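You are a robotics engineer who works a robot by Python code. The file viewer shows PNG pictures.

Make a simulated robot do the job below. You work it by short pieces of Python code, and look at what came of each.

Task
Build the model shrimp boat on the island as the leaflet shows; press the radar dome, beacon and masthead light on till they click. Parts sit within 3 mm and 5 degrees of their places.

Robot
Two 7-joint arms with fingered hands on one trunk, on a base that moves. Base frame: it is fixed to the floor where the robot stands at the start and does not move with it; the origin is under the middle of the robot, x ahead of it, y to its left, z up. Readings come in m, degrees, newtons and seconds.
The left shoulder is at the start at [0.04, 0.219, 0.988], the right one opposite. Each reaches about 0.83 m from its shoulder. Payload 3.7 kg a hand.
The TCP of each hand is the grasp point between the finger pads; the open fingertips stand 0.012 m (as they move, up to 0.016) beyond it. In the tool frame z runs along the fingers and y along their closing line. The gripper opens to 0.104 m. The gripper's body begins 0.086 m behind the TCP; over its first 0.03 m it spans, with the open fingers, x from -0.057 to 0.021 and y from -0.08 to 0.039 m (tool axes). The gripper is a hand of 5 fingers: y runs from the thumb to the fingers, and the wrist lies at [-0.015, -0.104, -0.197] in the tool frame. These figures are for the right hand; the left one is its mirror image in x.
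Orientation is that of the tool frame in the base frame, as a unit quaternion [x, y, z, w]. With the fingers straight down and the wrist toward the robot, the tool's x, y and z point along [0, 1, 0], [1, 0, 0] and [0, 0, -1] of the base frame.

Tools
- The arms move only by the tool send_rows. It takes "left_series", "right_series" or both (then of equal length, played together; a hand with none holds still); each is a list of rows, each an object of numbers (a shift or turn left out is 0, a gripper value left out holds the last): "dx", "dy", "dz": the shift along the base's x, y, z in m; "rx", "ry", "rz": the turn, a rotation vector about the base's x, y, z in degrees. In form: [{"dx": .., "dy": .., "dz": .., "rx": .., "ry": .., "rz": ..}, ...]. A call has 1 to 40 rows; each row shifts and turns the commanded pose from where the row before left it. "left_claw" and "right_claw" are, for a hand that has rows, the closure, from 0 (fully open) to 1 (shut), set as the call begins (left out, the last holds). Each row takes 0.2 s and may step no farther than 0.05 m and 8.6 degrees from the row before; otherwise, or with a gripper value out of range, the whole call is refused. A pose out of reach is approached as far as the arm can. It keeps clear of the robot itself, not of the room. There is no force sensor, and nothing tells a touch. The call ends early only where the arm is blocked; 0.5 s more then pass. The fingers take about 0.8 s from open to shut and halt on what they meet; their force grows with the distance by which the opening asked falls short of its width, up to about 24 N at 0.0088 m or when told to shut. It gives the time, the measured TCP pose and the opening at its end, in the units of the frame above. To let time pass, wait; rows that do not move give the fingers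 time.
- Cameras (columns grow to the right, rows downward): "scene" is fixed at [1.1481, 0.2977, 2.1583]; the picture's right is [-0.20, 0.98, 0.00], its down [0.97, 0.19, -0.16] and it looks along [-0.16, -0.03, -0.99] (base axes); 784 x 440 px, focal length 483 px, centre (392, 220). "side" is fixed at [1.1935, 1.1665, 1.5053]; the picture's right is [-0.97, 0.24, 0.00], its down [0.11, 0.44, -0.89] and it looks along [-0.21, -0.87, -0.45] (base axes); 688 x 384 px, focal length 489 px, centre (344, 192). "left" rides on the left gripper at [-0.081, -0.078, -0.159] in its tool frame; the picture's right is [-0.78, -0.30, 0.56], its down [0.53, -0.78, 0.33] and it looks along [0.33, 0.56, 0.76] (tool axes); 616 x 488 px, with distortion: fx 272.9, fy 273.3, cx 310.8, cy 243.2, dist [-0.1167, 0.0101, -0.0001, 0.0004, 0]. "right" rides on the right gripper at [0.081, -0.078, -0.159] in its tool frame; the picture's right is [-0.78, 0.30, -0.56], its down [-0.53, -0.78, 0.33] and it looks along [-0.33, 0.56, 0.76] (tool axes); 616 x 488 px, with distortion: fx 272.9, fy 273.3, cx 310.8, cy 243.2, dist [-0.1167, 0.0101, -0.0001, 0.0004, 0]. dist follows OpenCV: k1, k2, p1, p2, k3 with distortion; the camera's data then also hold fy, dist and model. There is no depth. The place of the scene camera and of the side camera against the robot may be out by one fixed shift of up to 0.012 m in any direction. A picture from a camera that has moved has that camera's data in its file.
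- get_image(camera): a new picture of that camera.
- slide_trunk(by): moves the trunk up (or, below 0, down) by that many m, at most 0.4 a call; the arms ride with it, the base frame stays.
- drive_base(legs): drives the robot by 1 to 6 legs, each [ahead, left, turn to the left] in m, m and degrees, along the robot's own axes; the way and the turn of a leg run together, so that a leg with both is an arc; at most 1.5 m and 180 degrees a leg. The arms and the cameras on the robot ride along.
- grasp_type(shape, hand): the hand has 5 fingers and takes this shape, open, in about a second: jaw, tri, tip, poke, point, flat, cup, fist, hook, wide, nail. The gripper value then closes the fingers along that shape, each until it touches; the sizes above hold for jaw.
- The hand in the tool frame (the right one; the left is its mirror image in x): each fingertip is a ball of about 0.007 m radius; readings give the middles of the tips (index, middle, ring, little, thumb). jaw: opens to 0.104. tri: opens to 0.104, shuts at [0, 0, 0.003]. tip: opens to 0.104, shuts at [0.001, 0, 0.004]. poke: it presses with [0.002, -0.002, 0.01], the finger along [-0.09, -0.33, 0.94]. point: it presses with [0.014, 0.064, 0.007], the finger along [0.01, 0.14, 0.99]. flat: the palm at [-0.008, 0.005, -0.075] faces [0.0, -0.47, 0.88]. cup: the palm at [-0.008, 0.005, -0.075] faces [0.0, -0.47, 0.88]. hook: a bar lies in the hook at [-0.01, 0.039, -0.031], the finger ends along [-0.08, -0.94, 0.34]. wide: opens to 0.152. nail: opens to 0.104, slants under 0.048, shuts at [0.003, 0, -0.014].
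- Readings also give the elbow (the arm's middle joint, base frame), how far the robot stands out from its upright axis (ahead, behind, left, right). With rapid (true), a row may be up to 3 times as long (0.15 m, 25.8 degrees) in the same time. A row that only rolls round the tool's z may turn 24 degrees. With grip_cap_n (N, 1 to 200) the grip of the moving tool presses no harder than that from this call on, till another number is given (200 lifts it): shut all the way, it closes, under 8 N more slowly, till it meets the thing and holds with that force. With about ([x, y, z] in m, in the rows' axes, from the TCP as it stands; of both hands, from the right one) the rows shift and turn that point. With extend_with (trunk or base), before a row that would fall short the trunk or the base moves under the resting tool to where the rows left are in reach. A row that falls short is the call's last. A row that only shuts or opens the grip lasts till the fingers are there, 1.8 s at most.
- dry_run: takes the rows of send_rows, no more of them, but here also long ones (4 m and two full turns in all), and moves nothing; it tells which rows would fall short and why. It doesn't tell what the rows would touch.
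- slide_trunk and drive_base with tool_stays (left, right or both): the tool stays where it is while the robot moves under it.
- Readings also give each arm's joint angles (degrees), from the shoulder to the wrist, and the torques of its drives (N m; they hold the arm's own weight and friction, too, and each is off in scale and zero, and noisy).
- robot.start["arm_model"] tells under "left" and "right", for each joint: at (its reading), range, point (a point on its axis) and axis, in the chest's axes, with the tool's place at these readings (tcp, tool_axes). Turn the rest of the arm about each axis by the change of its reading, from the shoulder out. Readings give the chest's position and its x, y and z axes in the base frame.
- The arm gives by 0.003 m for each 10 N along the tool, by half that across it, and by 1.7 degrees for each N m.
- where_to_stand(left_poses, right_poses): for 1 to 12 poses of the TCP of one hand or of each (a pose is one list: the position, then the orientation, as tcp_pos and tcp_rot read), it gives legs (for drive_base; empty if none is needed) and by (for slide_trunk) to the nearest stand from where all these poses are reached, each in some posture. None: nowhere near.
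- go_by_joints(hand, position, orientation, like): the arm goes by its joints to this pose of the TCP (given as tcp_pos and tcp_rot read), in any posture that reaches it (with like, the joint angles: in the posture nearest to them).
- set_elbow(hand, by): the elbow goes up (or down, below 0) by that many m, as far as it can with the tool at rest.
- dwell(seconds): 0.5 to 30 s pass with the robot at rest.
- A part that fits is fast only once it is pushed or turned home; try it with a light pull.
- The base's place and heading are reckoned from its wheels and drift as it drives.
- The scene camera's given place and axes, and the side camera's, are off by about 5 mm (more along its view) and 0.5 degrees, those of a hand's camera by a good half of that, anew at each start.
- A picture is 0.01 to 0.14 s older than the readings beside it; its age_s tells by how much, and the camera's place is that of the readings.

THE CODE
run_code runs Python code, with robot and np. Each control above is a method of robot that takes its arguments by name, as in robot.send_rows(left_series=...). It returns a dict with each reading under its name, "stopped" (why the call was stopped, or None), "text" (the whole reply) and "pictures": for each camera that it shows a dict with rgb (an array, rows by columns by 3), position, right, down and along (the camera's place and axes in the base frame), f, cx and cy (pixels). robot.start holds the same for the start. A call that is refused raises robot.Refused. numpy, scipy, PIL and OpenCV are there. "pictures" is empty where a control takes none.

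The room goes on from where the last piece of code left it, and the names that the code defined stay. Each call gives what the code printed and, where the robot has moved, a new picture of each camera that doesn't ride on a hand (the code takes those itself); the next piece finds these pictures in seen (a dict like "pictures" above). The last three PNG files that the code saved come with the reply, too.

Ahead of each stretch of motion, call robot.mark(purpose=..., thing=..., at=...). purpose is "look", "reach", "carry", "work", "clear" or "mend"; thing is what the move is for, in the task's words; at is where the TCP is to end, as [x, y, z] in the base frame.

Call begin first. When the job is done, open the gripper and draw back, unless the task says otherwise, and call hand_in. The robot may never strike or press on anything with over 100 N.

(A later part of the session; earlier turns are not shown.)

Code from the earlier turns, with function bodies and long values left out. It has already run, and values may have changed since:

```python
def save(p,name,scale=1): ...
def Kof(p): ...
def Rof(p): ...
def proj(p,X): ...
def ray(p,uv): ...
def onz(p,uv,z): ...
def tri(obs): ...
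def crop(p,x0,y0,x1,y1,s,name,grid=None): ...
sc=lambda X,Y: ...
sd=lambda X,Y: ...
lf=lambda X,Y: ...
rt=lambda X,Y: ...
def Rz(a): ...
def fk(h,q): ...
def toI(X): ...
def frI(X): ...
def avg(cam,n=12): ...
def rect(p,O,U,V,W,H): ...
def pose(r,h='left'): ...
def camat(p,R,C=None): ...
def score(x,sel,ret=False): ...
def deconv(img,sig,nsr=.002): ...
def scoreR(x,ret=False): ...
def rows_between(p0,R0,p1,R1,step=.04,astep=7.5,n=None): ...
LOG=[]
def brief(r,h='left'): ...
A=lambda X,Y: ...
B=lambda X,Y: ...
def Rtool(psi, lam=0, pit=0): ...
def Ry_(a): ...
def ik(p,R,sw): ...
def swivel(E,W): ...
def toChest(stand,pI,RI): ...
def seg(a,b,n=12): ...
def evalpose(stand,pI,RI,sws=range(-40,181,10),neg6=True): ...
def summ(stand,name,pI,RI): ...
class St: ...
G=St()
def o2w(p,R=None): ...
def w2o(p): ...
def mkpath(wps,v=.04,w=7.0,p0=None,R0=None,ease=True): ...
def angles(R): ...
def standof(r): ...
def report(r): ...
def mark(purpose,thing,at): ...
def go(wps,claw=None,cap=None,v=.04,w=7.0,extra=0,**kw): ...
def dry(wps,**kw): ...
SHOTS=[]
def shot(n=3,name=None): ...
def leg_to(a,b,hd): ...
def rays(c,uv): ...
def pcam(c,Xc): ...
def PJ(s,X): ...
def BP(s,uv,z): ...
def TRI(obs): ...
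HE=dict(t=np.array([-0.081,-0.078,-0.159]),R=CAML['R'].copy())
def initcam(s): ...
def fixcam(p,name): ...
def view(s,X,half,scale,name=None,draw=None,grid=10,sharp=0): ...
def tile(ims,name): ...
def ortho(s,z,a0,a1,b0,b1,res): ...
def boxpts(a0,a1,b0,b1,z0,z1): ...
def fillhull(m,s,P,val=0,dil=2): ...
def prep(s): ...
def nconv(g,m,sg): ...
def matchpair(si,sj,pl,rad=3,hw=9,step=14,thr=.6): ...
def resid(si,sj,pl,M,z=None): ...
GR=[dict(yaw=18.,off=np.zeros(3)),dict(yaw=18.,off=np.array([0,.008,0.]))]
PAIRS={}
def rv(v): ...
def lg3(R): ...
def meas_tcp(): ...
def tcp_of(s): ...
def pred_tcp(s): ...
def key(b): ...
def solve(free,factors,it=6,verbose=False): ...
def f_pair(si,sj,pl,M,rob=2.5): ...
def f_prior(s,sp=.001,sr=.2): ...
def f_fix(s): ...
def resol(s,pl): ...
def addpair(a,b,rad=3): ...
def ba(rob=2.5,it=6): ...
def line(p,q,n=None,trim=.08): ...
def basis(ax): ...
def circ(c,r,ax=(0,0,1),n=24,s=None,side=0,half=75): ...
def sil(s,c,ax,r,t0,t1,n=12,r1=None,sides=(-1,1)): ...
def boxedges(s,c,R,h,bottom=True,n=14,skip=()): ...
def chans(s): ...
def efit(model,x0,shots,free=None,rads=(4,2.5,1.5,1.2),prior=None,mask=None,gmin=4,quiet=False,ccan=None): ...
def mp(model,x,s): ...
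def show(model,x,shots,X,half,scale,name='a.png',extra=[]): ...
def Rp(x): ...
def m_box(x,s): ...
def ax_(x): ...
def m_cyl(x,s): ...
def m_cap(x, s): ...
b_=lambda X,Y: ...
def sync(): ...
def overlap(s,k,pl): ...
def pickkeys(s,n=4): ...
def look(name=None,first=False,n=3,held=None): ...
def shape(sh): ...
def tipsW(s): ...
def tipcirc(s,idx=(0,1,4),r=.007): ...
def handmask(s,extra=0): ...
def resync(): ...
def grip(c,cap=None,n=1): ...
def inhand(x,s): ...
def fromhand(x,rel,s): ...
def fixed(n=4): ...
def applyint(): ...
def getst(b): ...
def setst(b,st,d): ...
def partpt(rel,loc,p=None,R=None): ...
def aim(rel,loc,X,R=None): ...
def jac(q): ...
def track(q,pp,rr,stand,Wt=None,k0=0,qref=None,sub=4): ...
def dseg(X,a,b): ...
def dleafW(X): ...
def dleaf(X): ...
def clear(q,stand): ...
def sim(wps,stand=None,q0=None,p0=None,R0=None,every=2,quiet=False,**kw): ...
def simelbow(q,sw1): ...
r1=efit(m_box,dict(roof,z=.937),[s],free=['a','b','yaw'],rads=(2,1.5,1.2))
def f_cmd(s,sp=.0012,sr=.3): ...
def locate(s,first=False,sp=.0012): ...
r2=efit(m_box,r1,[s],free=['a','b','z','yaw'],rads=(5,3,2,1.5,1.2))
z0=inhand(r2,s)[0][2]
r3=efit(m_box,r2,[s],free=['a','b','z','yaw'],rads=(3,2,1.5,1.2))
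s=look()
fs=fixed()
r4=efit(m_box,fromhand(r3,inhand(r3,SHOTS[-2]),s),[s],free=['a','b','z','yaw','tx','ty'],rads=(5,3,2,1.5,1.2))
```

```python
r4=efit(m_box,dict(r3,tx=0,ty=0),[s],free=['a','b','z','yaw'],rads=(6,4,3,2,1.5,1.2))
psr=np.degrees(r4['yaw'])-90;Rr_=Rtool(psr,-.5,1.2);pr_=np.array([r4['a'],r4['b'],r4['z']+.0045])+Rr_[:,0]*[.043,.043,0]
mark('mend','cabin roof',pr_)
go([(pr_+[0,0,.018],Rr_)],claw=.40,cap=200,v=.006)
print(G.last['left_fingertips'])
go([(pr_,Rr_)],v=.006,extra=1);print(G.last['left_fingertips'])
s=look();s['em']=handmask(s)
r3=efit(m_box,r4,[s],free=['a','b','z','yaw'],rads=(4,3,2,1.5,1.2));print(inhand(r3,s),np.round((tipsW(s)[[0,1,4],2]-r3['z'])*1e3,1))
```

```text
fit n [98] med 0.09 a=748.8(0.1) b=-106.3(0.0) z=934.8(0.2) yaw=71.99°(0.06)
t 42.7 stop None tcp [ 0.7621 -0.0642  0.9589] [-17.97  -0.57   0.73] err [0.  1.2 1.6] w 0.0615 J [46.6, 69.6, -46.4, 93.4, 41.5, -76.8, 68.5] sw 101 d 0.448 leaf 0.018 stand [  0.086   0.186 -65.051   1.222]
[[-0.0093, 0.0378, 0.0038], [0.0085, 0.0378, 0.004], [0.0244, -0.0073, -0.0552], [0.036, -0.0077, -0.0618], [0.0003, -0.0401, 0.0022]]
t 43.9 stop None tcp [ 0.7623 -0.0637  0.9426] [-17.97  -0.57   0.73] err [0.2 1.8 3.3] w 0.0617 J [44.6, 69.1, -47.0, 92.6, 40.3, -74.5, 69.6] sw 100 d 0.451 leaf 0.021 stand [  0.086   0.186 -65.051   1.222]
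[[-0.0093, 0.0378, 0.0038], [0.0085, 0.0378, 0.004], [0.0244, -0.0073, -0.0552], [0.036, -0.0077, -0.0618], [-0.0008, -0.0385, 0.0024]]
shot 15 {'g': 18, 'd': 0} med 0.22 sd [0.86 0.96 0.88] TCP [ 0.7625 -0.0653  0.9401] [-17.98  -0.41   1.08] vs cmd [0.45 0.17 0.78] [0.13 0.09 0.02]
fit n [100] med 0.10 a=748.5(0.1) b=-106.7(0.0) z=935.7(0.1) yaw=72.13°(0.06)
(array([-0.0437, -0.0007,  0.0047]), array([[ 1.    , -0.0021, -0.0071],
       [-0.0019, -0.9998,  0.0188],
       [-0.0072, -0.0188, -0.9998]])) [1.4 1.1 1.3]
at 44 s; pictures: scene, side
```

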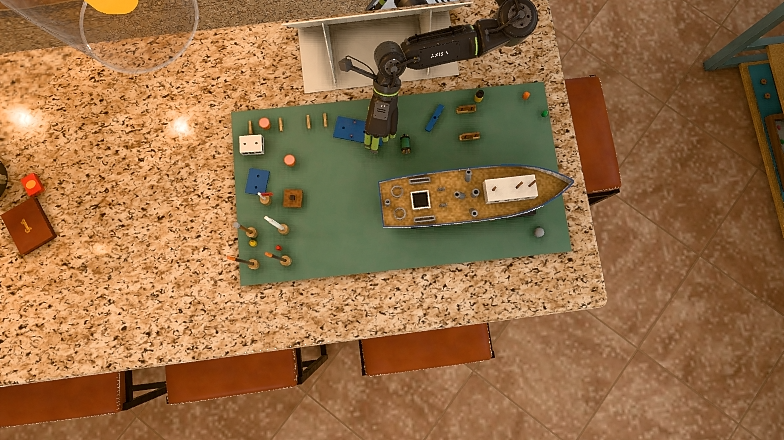

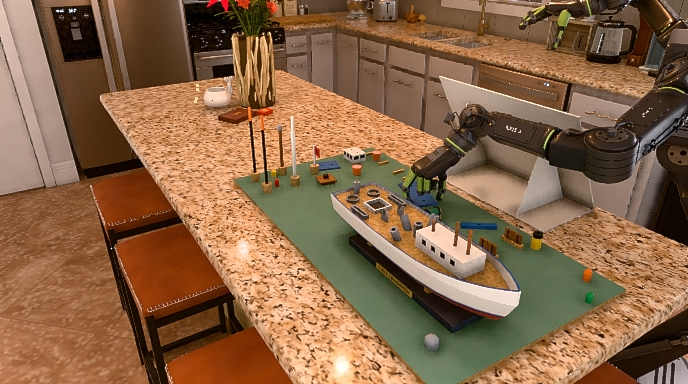

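```python
grip(1,14,n=6)
s=look();s['em']=handmask(s);fs=fixed()
r4=efit(m_box,dict(r3,tx=0,ty=0),[s],free=['a','b','z','yaw','tx','ty'],rads=(4,3,2,1.5,1.2));print(inhand(r4,s),np.round((tipsW(s)[[0,1,4],2]-r4['z'])*1e3,1))
tile([view(s,(330,295),(60,65),6,draw=[mp(m_box,r4,s),tipcirc(s,r=.005)]),view(fs[1],G.p,(25,25),11)],'a.png')
```

```text
t 46.0 stop None tcp [ 0.7631 -0.0649  0.9439] [-18.05  -0.65   0.81] err [0.5 0.3 3.8] w 0.0417 J [44.8, 69.1, -46.9, 92.5, 40.4, -74.7, 69.5] sw 100 d 0.451 leaf 0.021 stand [  0.086   0.186 -65.051   1.223]
tips [[-0.0082, 0.0272, 0.0043], [0.0086, 0.0288, 0.0039], [0.0252, -0.005, -0.0635], [0.0368, -0.0063, -0.0684], [-0.0001, -0.0277, 0.0038]]
shot 16 {'g': 21, 'd': 0} med 0.18 sd [0.84 0.95 0.86] TCP [ 0.763  -0.0653  0.9421] [-17.98  -0.4    1.27] vs cmd [ 0.48 -0.08  2.02] [-0.05 -0.19 -0.  ]
fit n [93] med 0.11 a=748.1(0.1) b=-106.1(0.1) z=934.5(0.2) yaw=72.44°(0.11) tx=0.11°(0.20) ty=-0.23°(0.31)
(array([-0.0434, -0.0017,  0.0079]), array([[ 0.9999, -0.0075, -0.0101],
       [-0.0073, -0.9998,  0.0191],
       [-0.0102, -0.019 , -0.9998]])) [4.  4.3 3.2]
crop 16 u=X/6+269.5 v=Y/6+229.5 (720, 780)
crop side* u=X/11+397.5 v=Y/11+172.5 (550, 550)
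at 46 s; pictures: scene, side, a.png
```

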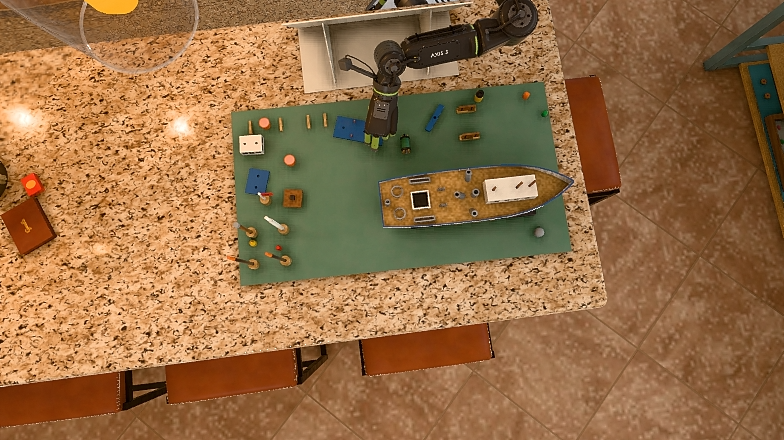

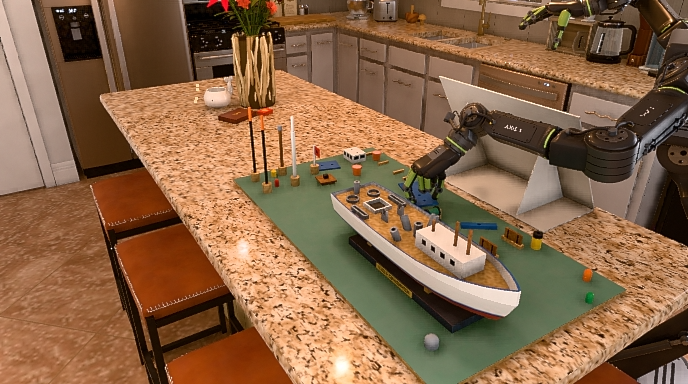

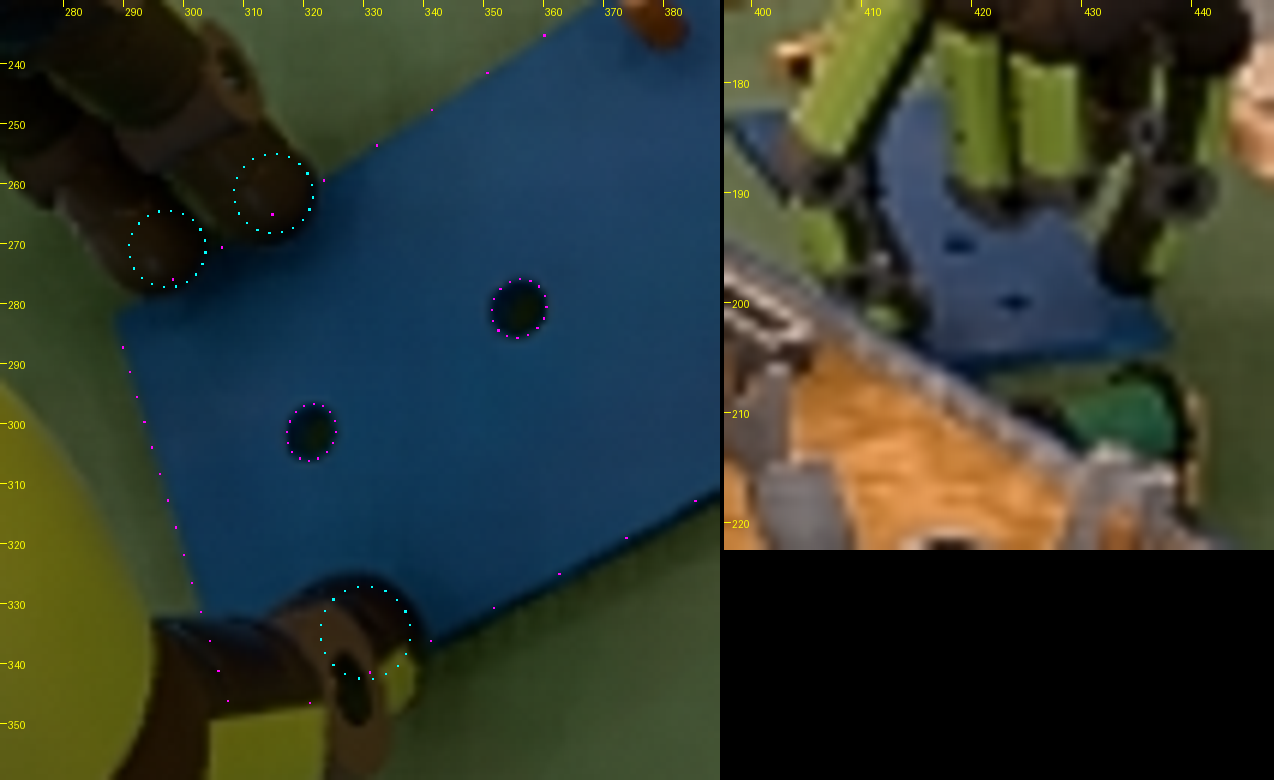

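```python
grip(.41,200)
grip(.49,6,n=6)
G.p,G.R=tcp_of(SHOTS[15])
s=look();s['em']=handmask(s);fs=fixed()
r4=efit(m_box,dict(r3,tx=0,ty=0),[s],free=['a','b','z','yaw','tx','ty'],rads=(4,3,2,1.5,1.2));print(inhand(r4,s),np.round((tipsW(s)[[0,1,4],2]-r4['z'])*1e3,1))
tile([view(s,(330,295),(60,65),6,draw=[mp(m_box,r4,s),tipcirc(s,r=.005)]),view(fs[1],G.p,(25,25),11)],'a.png')
```

```text
t 47.3 stop None tcp [ 0.7632 -0.0638  0.9407] [-17.97  -0.57   0.73] err [ 0.2  1.5 -1.4] w 0.0624 J [44.6, 69.1, -47.0, 92.6, 40.3, -74.6, 69.7] sw 100 d 0.451 leaf 0.022 stand [  0.086   0.186 -65.047   1.221]
tips [[-0.007, 0.0379, 0.0043], [0.0089, 0.0385, 0.004], [0.025, -0.0073, -0.0552], [0.0358, -0.0084, -0.062], [0.0004, -0.0405, 0.002]]
t 49.2 stop None tcp [ 0.7635 -0.0641  0.9423] [-18.13  -0.48   0.97] err [0.5 1.2 0.2] w 0.0508 J [44.7, 69.1, -46.9, 92.6, 40.3, -74.6, 69.6] sw 100 d 0.451 leaf 0.022 stand [  0.086   0.186 -65.047   1.221]
tips [[-0.0077, 0.0323, 0.0042], [0.0093, 0.0338, 0.0038], [0.0249, -0.007, -0.0581], [0.0357, -0.0079, -0.0637], [0.0, -0.0341, 0.0026]]
shot 17 {'g': 18, 'd': 0} med 0.17 sd [0.86 0.96 0.87] TCP [ 0.7632 -0.065   0.9412] [-18.09  -0.4    1.27] vs cmd [0.62 0.29 1.13] [-0.05 -0.19 -0.1 ]
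fit n [94] med 0.10 a=748.8(0.1) b=-106.2(0.1) z=935.0(0.2) yaw=71.80°(0.11) tx=0.06°(0.19) ty=-0.28°(0.28)
(array([-0.0436, -0.0009,  0.0065]), array([[ 1.    ,  0.002 , -0.0095],
       [ 0.0021, -0.9998,  0.0179],
       [-0.0095, -0.0179, -0.9998]])) [2.8 3.1 2.8]
crop 17 u=X/6+269.5 v=Y/6+229.5 (720, 780)
crop side* u=X/11+397.5 v=Y/11+172.5 (550, 550)
at 49 s; pictures: scene, side, a.png
```

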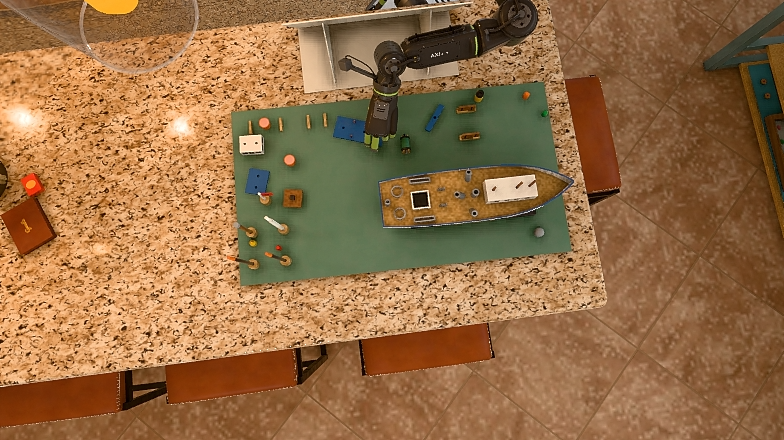

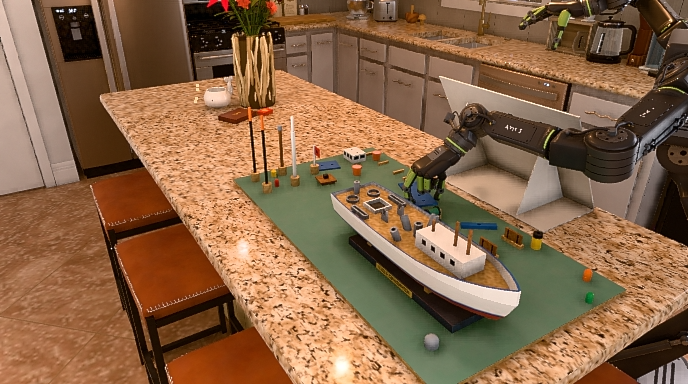

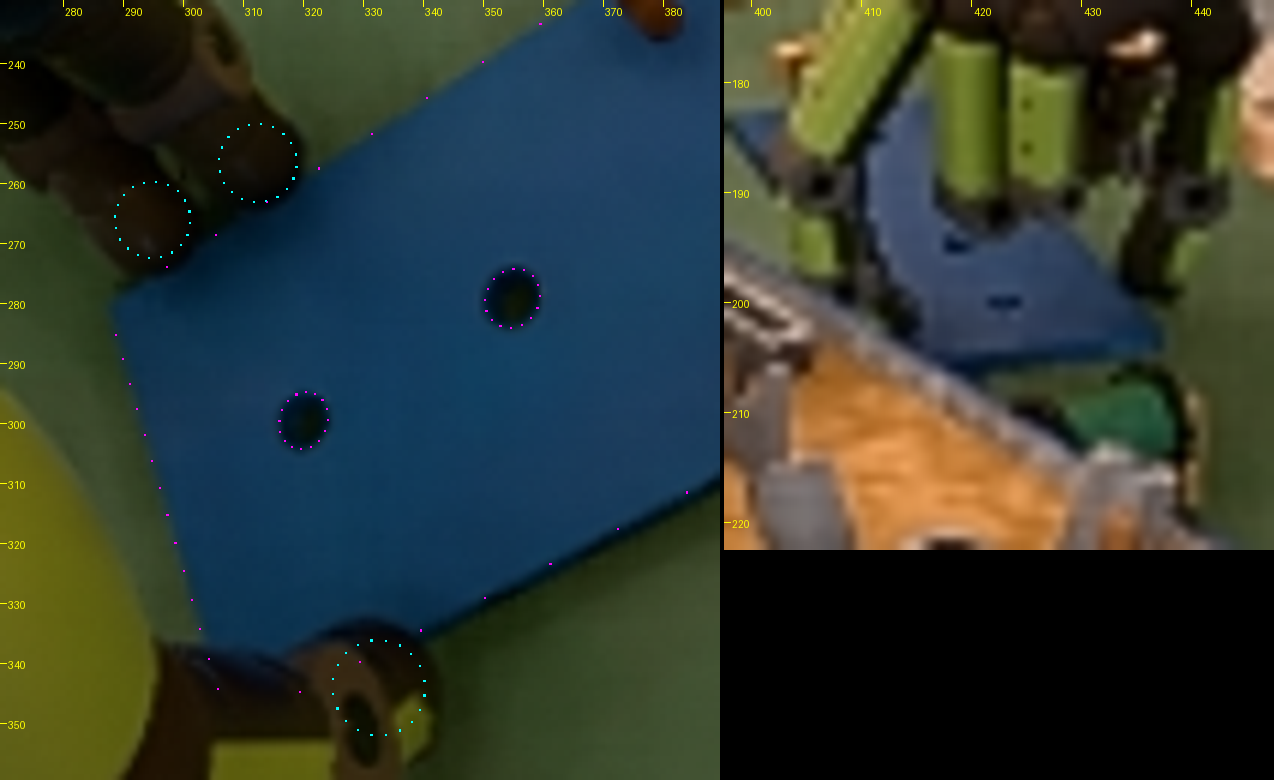

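```python
rel=inhand(r4,s)
mark('carry','cabin roof',G.p+[0,0,.012])
go([(G.p+[0,0,.014],None)],v=.005);G.p-=[0,0,.0015]
print(G.last['left_fingertips'])
s=look();s['em']=handmask(s);fs=fixed()
r5=efit(m_box,fromhand(r4,rel,s),[s],free=['a','b','z','yaw','tx','ty'],rads=(6,4,3,2,1.5,1.2));print(inhand(r5,s))
tile([view(s,(380,270),(130,105),3.5,draw=[mp(m_box,r5,s),tipcirc(s,r=.005)]),view(fs[1],G.p,(25,25),11)],'a.png')
```

```text
t 50.3 stop None tcp [ 0.7621 -0.0643  0.9544] [-17.96  -0.48   0.81] err [-1.1  0.7 -0.8] w 0.052 J [45.8, 69.4, -46.3, 93.4, 41.1, -76.3, 68.8] sw 101 d 0.448 leaf 0.019 stand [  0.086   0.186 -65.043   1.221]
[[-0.0082, 0.0328, 0.0041], [0.0076, 0.0321, 0.0045], [0.0244, -0.0075, -0.0558], [0.0371, -0.0082, -0.0627], [0.0, -0.0341, 0.0026]]
shot 18 {'g': 28, 'd': 0} med 0.15 sd [0.82 0.94 0.85] TCP [ 0.7621 -0.0651  0.9535] [-18.14  -0.31   1.08] vs cmd [-1.08 -0.17 -0.18] [ 0.14  0.16 -0.05]
fit n [45] med 0.14 a=746.4(0.2) b=-102.7(0.2) z=947.4(0.6) yaw=70.66°(0.24) tx=-4.03°(0.54) ty=1.25°(0.88)
(array([-0.0406, -0.0033,  0.0063]), array([[ 0.9975,  0.0208,  0.0682],
       [ 0.0197, -0.9997,  0.0176],
       [ 0.0685, -0.0162, -0.9975]]))
crop 18 u=X/3.5+249.5 v=Y/3.5+164.5 (910, 735)
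crop side* u=X/11+398.5 v=Y/11+168.5 (550, 550)
at 50 s; pictures: scene, side, a.png
```

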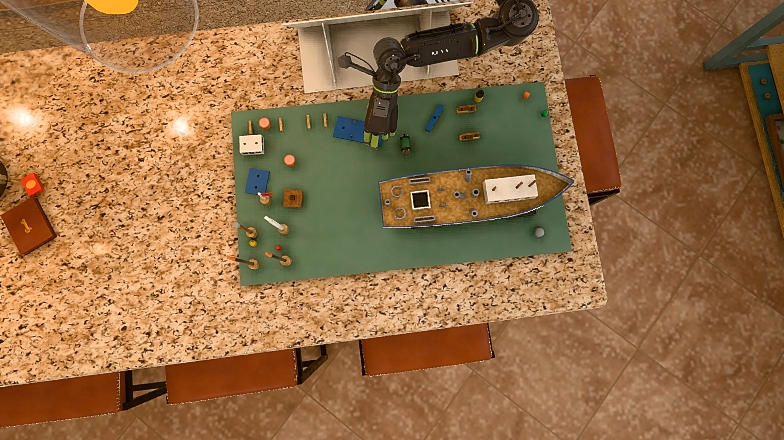

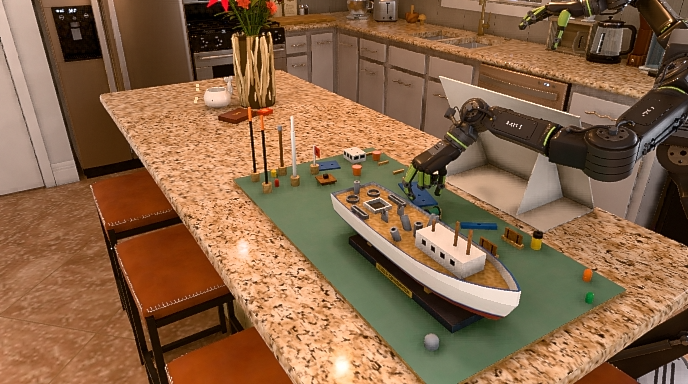

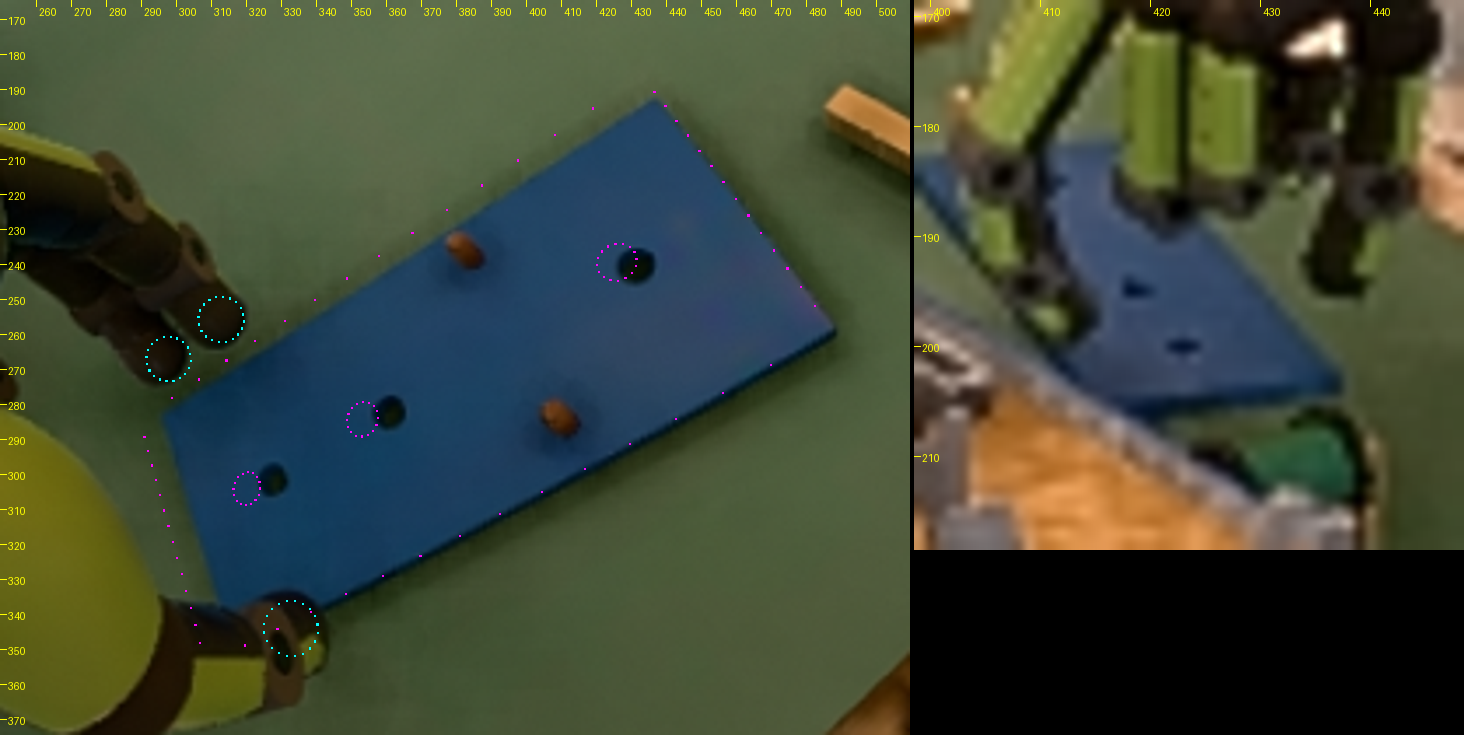

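```python
r5=efit(m_box,dict(r4,tx=0,ty=0),[s],free=['a','b','z','yaw'],rads=(5,3,2,1.5,1.2))
mark('mend','cabin roof',G.p)
shape('nail')
grip(.42,200)
s=look();fs=fixed()
tile([view(s,(310,300),(100,110),3.5,draw=[tipcirc(s,(0,4),r=.005)]),view(fs[1],G.p+[0,0,.02],(32,32),11,draw=[np.vstack([circ(c,.005,fs[1]['C']-c,20)[0] for c in tipsW(s)[[0,4]]])])],'a.png')
psr=np.degrees(r5['yaw'])-90
for st_ in [standof(G.last),(.086,.23,-65,1.23),(.086,.27,-65,1.23),(.086,.23,-80,1.23)]:
    print(st_,[(x[0],np.round(clear(x[3],st_)[0][:2],3).tolist()) for x in evalpose(st_,[r5['a'],r5['b'],.938],Rtool(psr),range(90,135,10))])
```

```text
fit n [99] med 0.11 a=748.9(0.1) b=-106.1(0.1) z=935.5(0.2) yaw=71.67°(0.08)
nail 0.0957 [[0.0005, 0.0566, 0.0027], [0.0085, -0.0041, -0.0431], [0.0244, -0.0075, -0.0558], [0.0371, -0.0082, -0.0627], [-0.0001, -0.0579, 0.0017]]
t 52.6 stop None tcp [ 0.7622 -0.0642  0.9543] [-17.97  -0.48   0.81] err [0.1 0.9 0.8] w 0.0603 J [45.8, 69.4, -46.3, 93.3, 41.2, -76.3, 68.8] sw 101 d 0.448 leaf 0.019 stand [  0.086   0.186 -65.044   1.221]
tips [[0.0002, 0.0373, -0.0052], [0.0096, -0.0038, -0.047], [0.0244, -0.0075, -0.0558], [0.0371, -0.0082, -0.0627], [-0.0004, -0.0379, -0.0063]]
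shot 19 {'g': 24, 'd': 0} med 0.15 sd [0.84 0.96 0.86] TCP [ 0.7619 -0.0653  0.9537] [-18.08  -0.28   1.03] vs cmd [-0.13 -0.21  0.2 ] [0.04 0.03 0.06]
crop 19 u=X/3.5+209.5 v=Y/3.5+189.5 (700, 770)
crop side* u=X/11+391.5 v=Y/11+153.5 (704, 704)
(np.float64(0.085690669558585), np.float64(0.1864109469587843), -65.04522505397777, np.float64(1.2214)) [(90, [-0.0, 0.004]), (100, [0.002, 0.013]), (110, [0.0, 0.019]), (120, [-0.005, 0.01]), (130, [-0.014, -0.005])]
(0.086, 0.23, -65, 1.23) [(90, [0.002, -0.002]), (100, [0.005, 0.006]), (110, [0.005, 0.011]), (120, [0.002, 0.011]), (130, [-0.006, -0.003])]
(0.086, 0.27, -65, 1.23) [(90, [-0.001, -0.011]), (100, [0.004, -0.003]), (110, [0.004, 0.001]), (120, [0.002, 0.003]), (130, [-0.005, -0.003])]
(0.086, 0.23, -80, 1.23) [(90, [-0.002, 0.009]), (100, [0.0, 0.017]), (110, [-0.002, 0.022]), (120, [-0.007, 0.013]), (130, [-0.016, -0.004])]
at 53 s; pictures: scene, side, a.png
```

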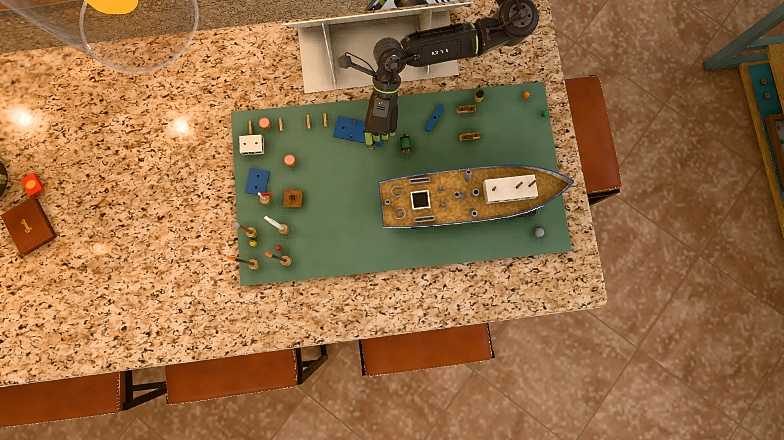

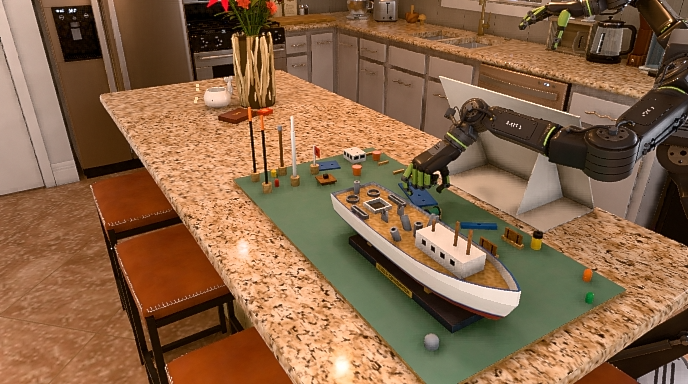

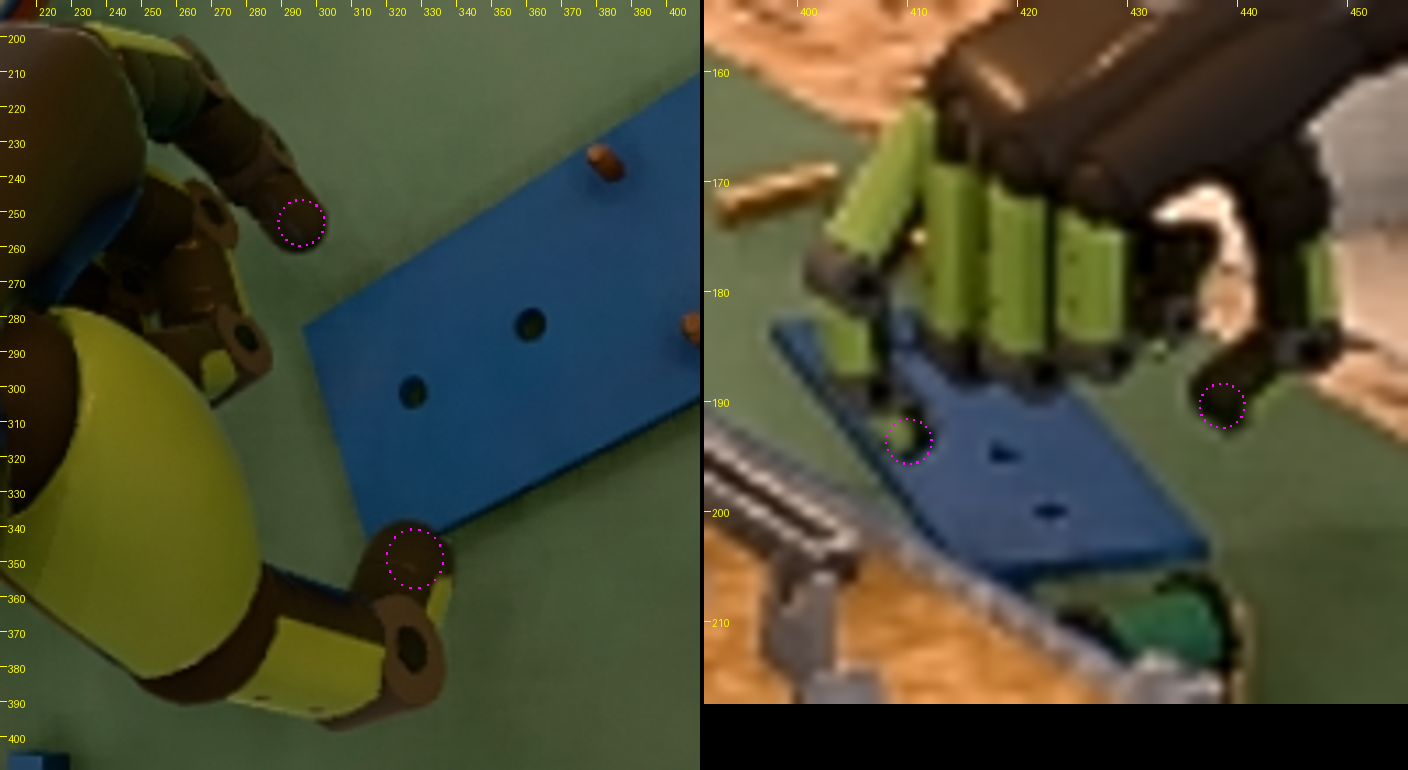

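```python
Rr_=Rtool(psr,0,.5);pc=np.array([r5['a'],r5['b'],0])+Rr_[:,0]*[.02,.02,0];zm=r5['z']-.004
mark('mend','cabin roof',pc+[0,0,zm])
go([(pc+[0,0,zm+.015],Rr_)],claw=.365,v=.012)
T=np.array(G.last['left_fingertips'])[[0,4]];print(T)
mid=T.mean(0);tg=pc+[0,0,zm+.0045]-Rr_@mid
go([(tg,Rr_)],v=.005,extra=1);print(np.array(G.last['left_fingertips'])[[0,4]],G.last['left_joint torques'],LOG[-2]['left_joint torques'])
s=look();s['em']=handmask(s);fs=fixed()
r6=efit(m_box,r5,[s],free=['a','b','z','yaw'],rads=(5,3,2,1.5,1.2));print(inhand(r6,s)[0],np.round((tipsW(s)[[0,4],2]-r6['z'])*1e3,1))
tile([view(s,(320,295),(70,80),4.5,draw=[tipcirc(s,(0,4),r=.005),mp(m_box,r6,s)]),view(fs[1],G.p+[0,0,.02],(30,30),11),view(fs[0],(480,30),(50,40),5)],'a.png')
```

```text
t 53.5 stop None tcp [ 0.756  -0.0866  0.948 ] [-18.46  -0.16   0.33] err [0.8 0.5 1.5] w 0.0661 J [47.7, 64.9, -47.0, 90.5, 39.0, -78.0, 68.0] sw 104 d 0.458 leaf 0.018 stand [  0.086   0.186 -65.045   1.222]
[[-0.0003  0.0409  0.0002]
 [-0.0001 -0.0411 -0.0013]]
t 54.6 stop None tcp [ 0.757  -0.0855  0.9373] [-18.45  -0.16   0.49] err [1.6 1.5 1.8] w 0.0658 J [46.6, 64.6, -47.2, 89.8, 38.4, -76.7, 68.4] sw 103 d 0.461 leaf 0.020 stand [  0.086   0.186 -65.045   1.222]
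[[-0.0003  0.0409  0.0002]
 [ 0.0013 -0.0413 -0.0009]] [11.53, 7.31, 6.04, 2.15, -0.7, 0.24, -0.09] [10.84, 8.11, 6.44, 2.72, -0.65, 0.37, 0.03]
shot 20 {'g': 21, 'd': 0} med 0.16 sd [0.83 0.97 0.89] TCP [ 0.7562 -0.0872  0.9366] [-18.41   0.06   0.7 ] vs cmd [ 0.89 -0.23  1.1 ] [-0.   -0.21 -0.08]
fit n [83] med 0.15 a=748.5(0.1) b=-107.0(0.1) z=935.6(0.2) yaw=71.75°(0.08)
[-0.0212 -0.0011  0.0009] [1.2 1.3]
crop 20 u=X/4.5+249.5 v=Y/4.5+214.5 (630, 720)
crop side* u=X/11+389.5 v=Y/11+158.5 (660, 660)
crop scene* u=X/5+429.5 v=Y/5+-0.5 (500, 350)
at 55 s; pictures: scene, side, a.png
```

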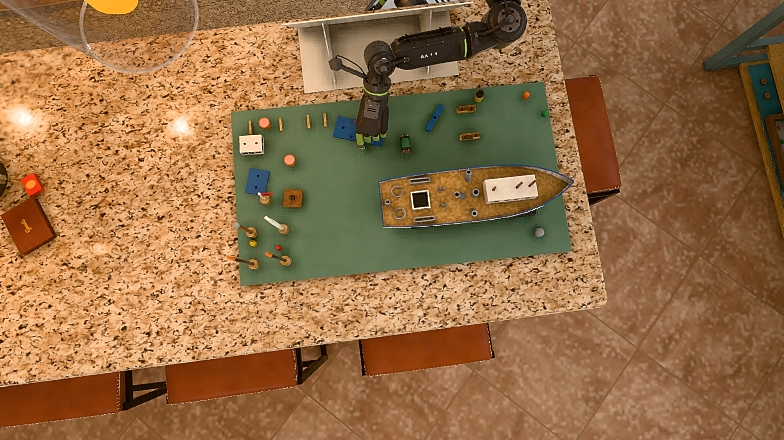

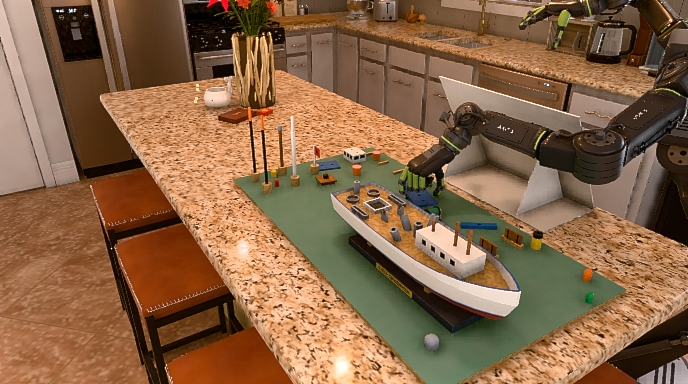

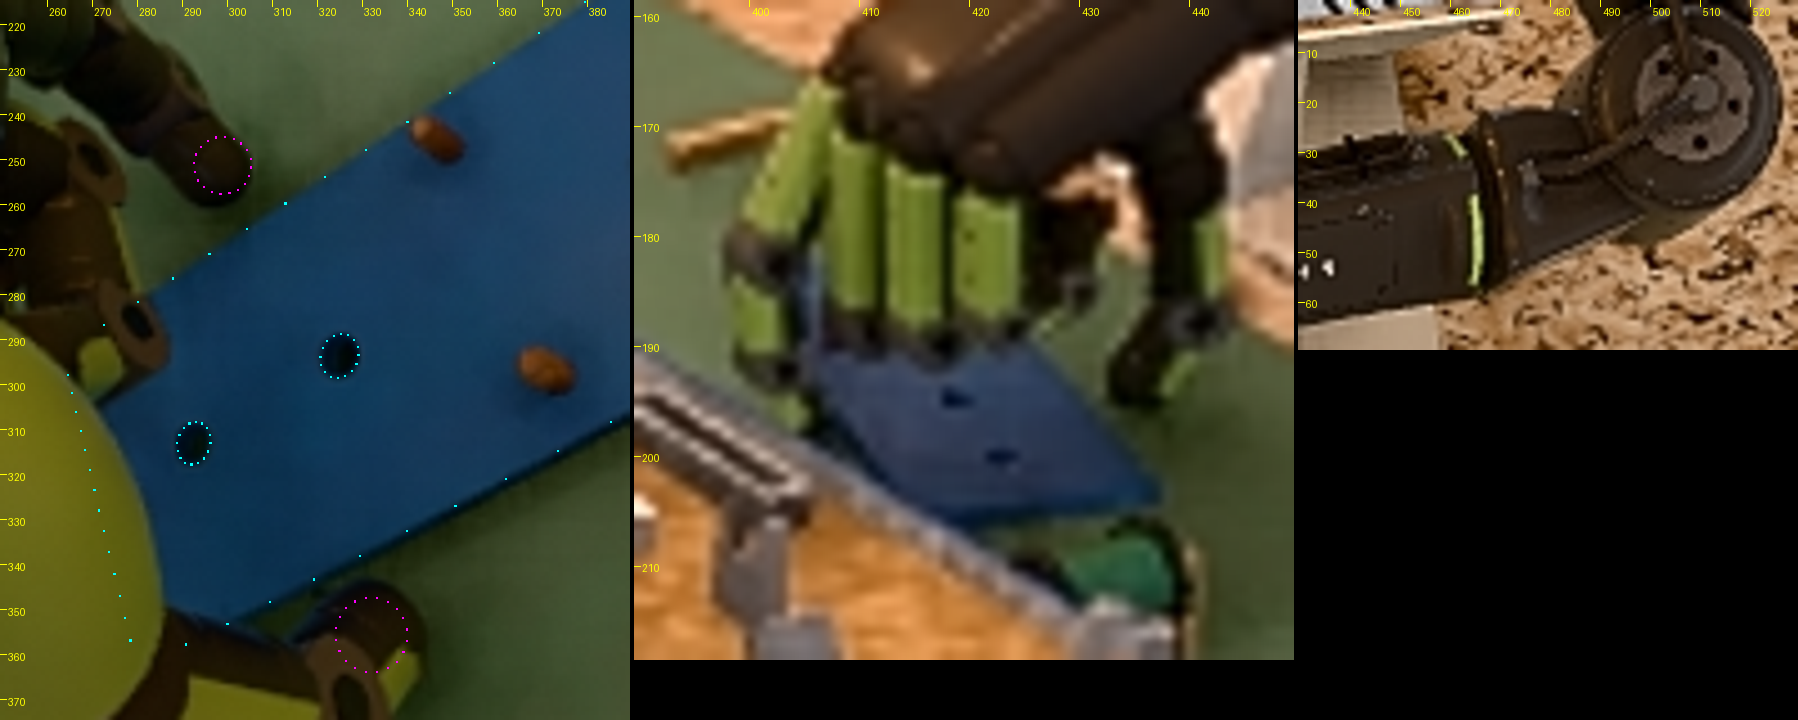

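```python
go([(G.p-[0,0,.0065],None)],claw=.42,v=.003,extra=1);print(np.array(G.last['left_fingertips'])[[0,4]],G.last['left_joint torques'])
s=look();s['em']=handmask(s)
r6=efit(m_box,r6,[s],free=['a','b','z','yaw'],rads=(3,2,1.5,1.2));print(inhand(r6,s)[0],np.round((tipsW(s)[[0,4],2]-r6['z'])*1e3,1))
im1=view(s,(320,295),(70,80),4.5,draw=[tipcirc(s,(0,4),r=.005),mp(m_box,r6,s)])
go([(G.p-[0,0,.005],None)],claw=1,cap=5,v=.0017,extra=3);print(np.array(G.last['left_fingertips'])[[0,4]],G.last['left_joint torques'])
s=look();s['em']=handmask(s);fs=fixed()
r7=efit(m_box,r6,[s],free=['a','b','z','yaw','tx','ty'],rads=(4,3,2,1.5,1.2));print(inhand(r7,s)[0],np.round((tipsW(s)[[0,4],2]-r7['z'])*1e3,1))
tile([im1,view(s,(320,295),(70,80),4.5,draw=[tipcirc(s,(0,4),r=.005),mp(m_box,r7,s)]),view(fs[1],G.p+[0,0,.02],(25,25),10)],'a.png')
```

```text
t 56.0 stop None tcp [ 0.7551 -0.0856  0.937 ] [-18.29  -0.32   0.49] err [-1.2  1.6  6.9] w 0.0634 J [46.4, 64.3, -47.1, 89.5, 38.3, -76.4, 68.5] sw 104 d 0.462 leaf 0.020 stand [  0.086   0.186 -65.045   1.222]
[[-0.0012  0.0297 -0.0029]
 [ 0.     -0.0305 -0.0045]] [8.05, 5.45, 2.96, 0.82, -0.4, 0.48, -0.04]
shot 21 {'g': 21, 'd': 0} med 0.20 sd [0.83 0.97 0.89] TCP [ 0.7555 -0.0869  0.9338] [-18.32  -0.01   0.87] vs cmd [-0.69  0.32  3.76] [-0.12 -0.13  0.09]
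fit n [78] med 0.13 a=748.4(0.1) b=-106.9(0.1) z=934.0(0.2) yaw=72.40°(0.08)
[-0.0212 -0.0005 -0.0002] [3.2 3.9]
crop 21 u=X/4.5+249.5 v=Y/4.5+214.5 (630, 720)
t 57.9 stop None tcp [ 0.7552 -0.0858  0.9326] [-18.29  -0.32   0.33] err [-0.3  1.1  3.8] w 0.0581 J [46.1, 64.1, -47.2, 89.0, 38.1, -75.9, 68.5] sw 103 d 0.463 leaf 0.020 stand [  0.086   0.186 -65.045   1.223]
[[ 0.      0.032  -0.0059]
 [ 0.0003 -0.0329 -0.0084]] [6.37, 6.05, 2.45, 1.28, -0.28, 0.13, -0.02]
shot 22 {'g': 21, 'd': 0} med 0.19 sd [0.83 0.96 0.88] TCP [ 0.7551 -0.0874  0.9303] [-18.45  -0.06   0.64] vs cmd [-0.39 -0.5   1.49] [ 0.03  0.23 -0.13]
fit n [73] med 0.13 a=747.0(0.1) b=-106.1(0.1) z=934.4(0.2) yaw=72.78°(0.17) tx=0.47°(0.29) ty=-1.18°(0.44)
[-0.0204 -0.0017 -0.0041] [2.1 3.9]
crop 22 u=X/4.5+249.5 v=Y/4.5+214.5 (630, 720)
crop side* u=X/10+394.5 v=Y/10+165.5 (500, 500)
at 58 s; pictures: scene, side, a.png
```

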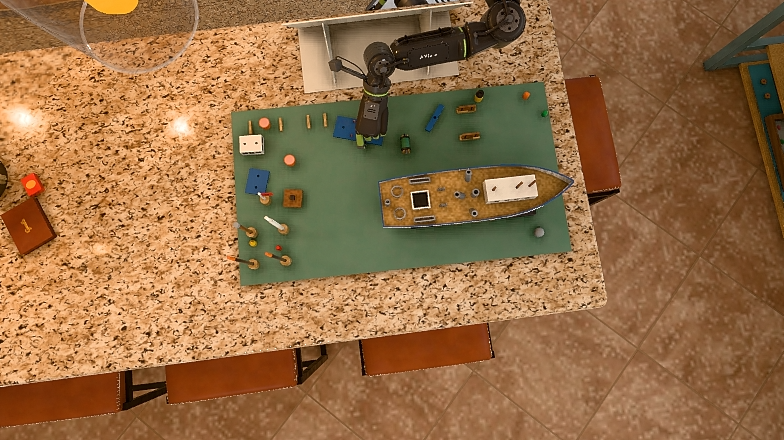

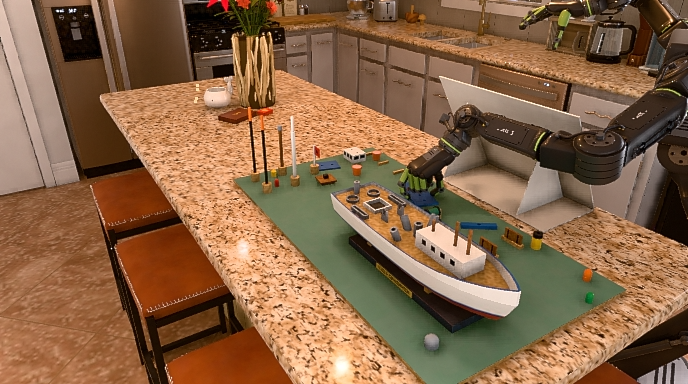

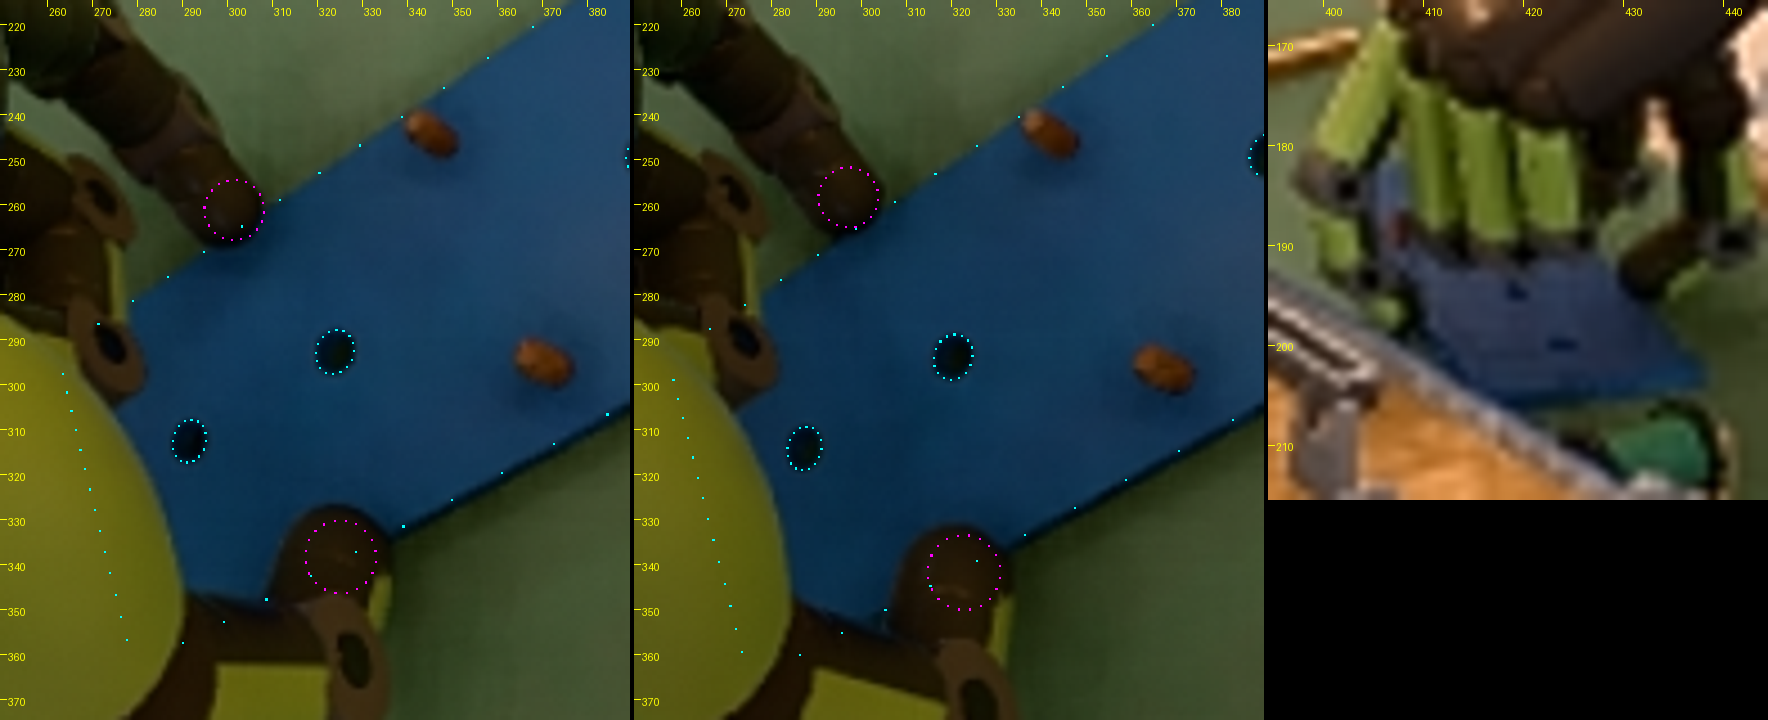

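```python
grip(1,11,n=5);print(G.last['left_joint torques'])
s=look();s['em']=handmask(s);fs=fixed()
r7=efit(m_box,r7,[s],free=['a','b','z','yaw','tx','ty'],rads=(4,3,2,1.5,1.2));print(inhand(r7,s)[0],np.round((tipsW(s)[[0,4],2]-r7['z'])*1e3,1))
tile([view(s,(320,295),(70,80),4.5,draw=[tipcirc(s,(0,4),r=.005),mp(m_box,r7,s)]),view(fs[1],G.p+[0,0,.02],(25,25),12)],'a.png')
```

```text
t 59.0 stop None tcp [ 0.755  -0.0857  0.9307] [-18.46  -0.32   0.65] err [-0.1  1.7  0.4] w 0.0549 J [45.8, 64.1, -47.4, 89.2, 37.6, -75.6, 69.0] sw 103 d 0.463 leaf 0.020 stand [  0.086   0.186 -65.047   1.223]
tips [[0.0009, 0.0311, -0.0094], [0.0092, -0.0028, -0.0572], [0.0257, -0.0054, -0.0643], [0.0369, -0.0051, -0.0692], [0.0011, -0.0336, -0.0099]]
[7.88, 6.83, 3.5, 1.33, -0.38, 0.16, 0.03]
shot 23 {'g': 21, 'd': 0} med 0.20 sd [0.83 0.96 0.88] TCP [ 0.755  -0.0874  0.93  ] [-18.45  -0.12   0.75] vs cmd [-0.12 -0.05 -0.36] [-0.09 -0.08 -0.  ]
fit n [70] med 0.10 a=747.1(0.1) b=-106.3(0.1) z=936.2(0.2) yaw=72.83°(0.16) tx=0.65°(0.32) ty=-0.92°(0.44)
[-0.0205 -0.0015 -0.0062] [3.6 3.3]
crop 23 u=X/4.5+249.5 v=Y/4.5+214.5 (630, 720)
crop side* u=X/12+394.5 v=Y/12+165.5 (600, 600)
at 59 s; pictures: scene, side, a.png
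```

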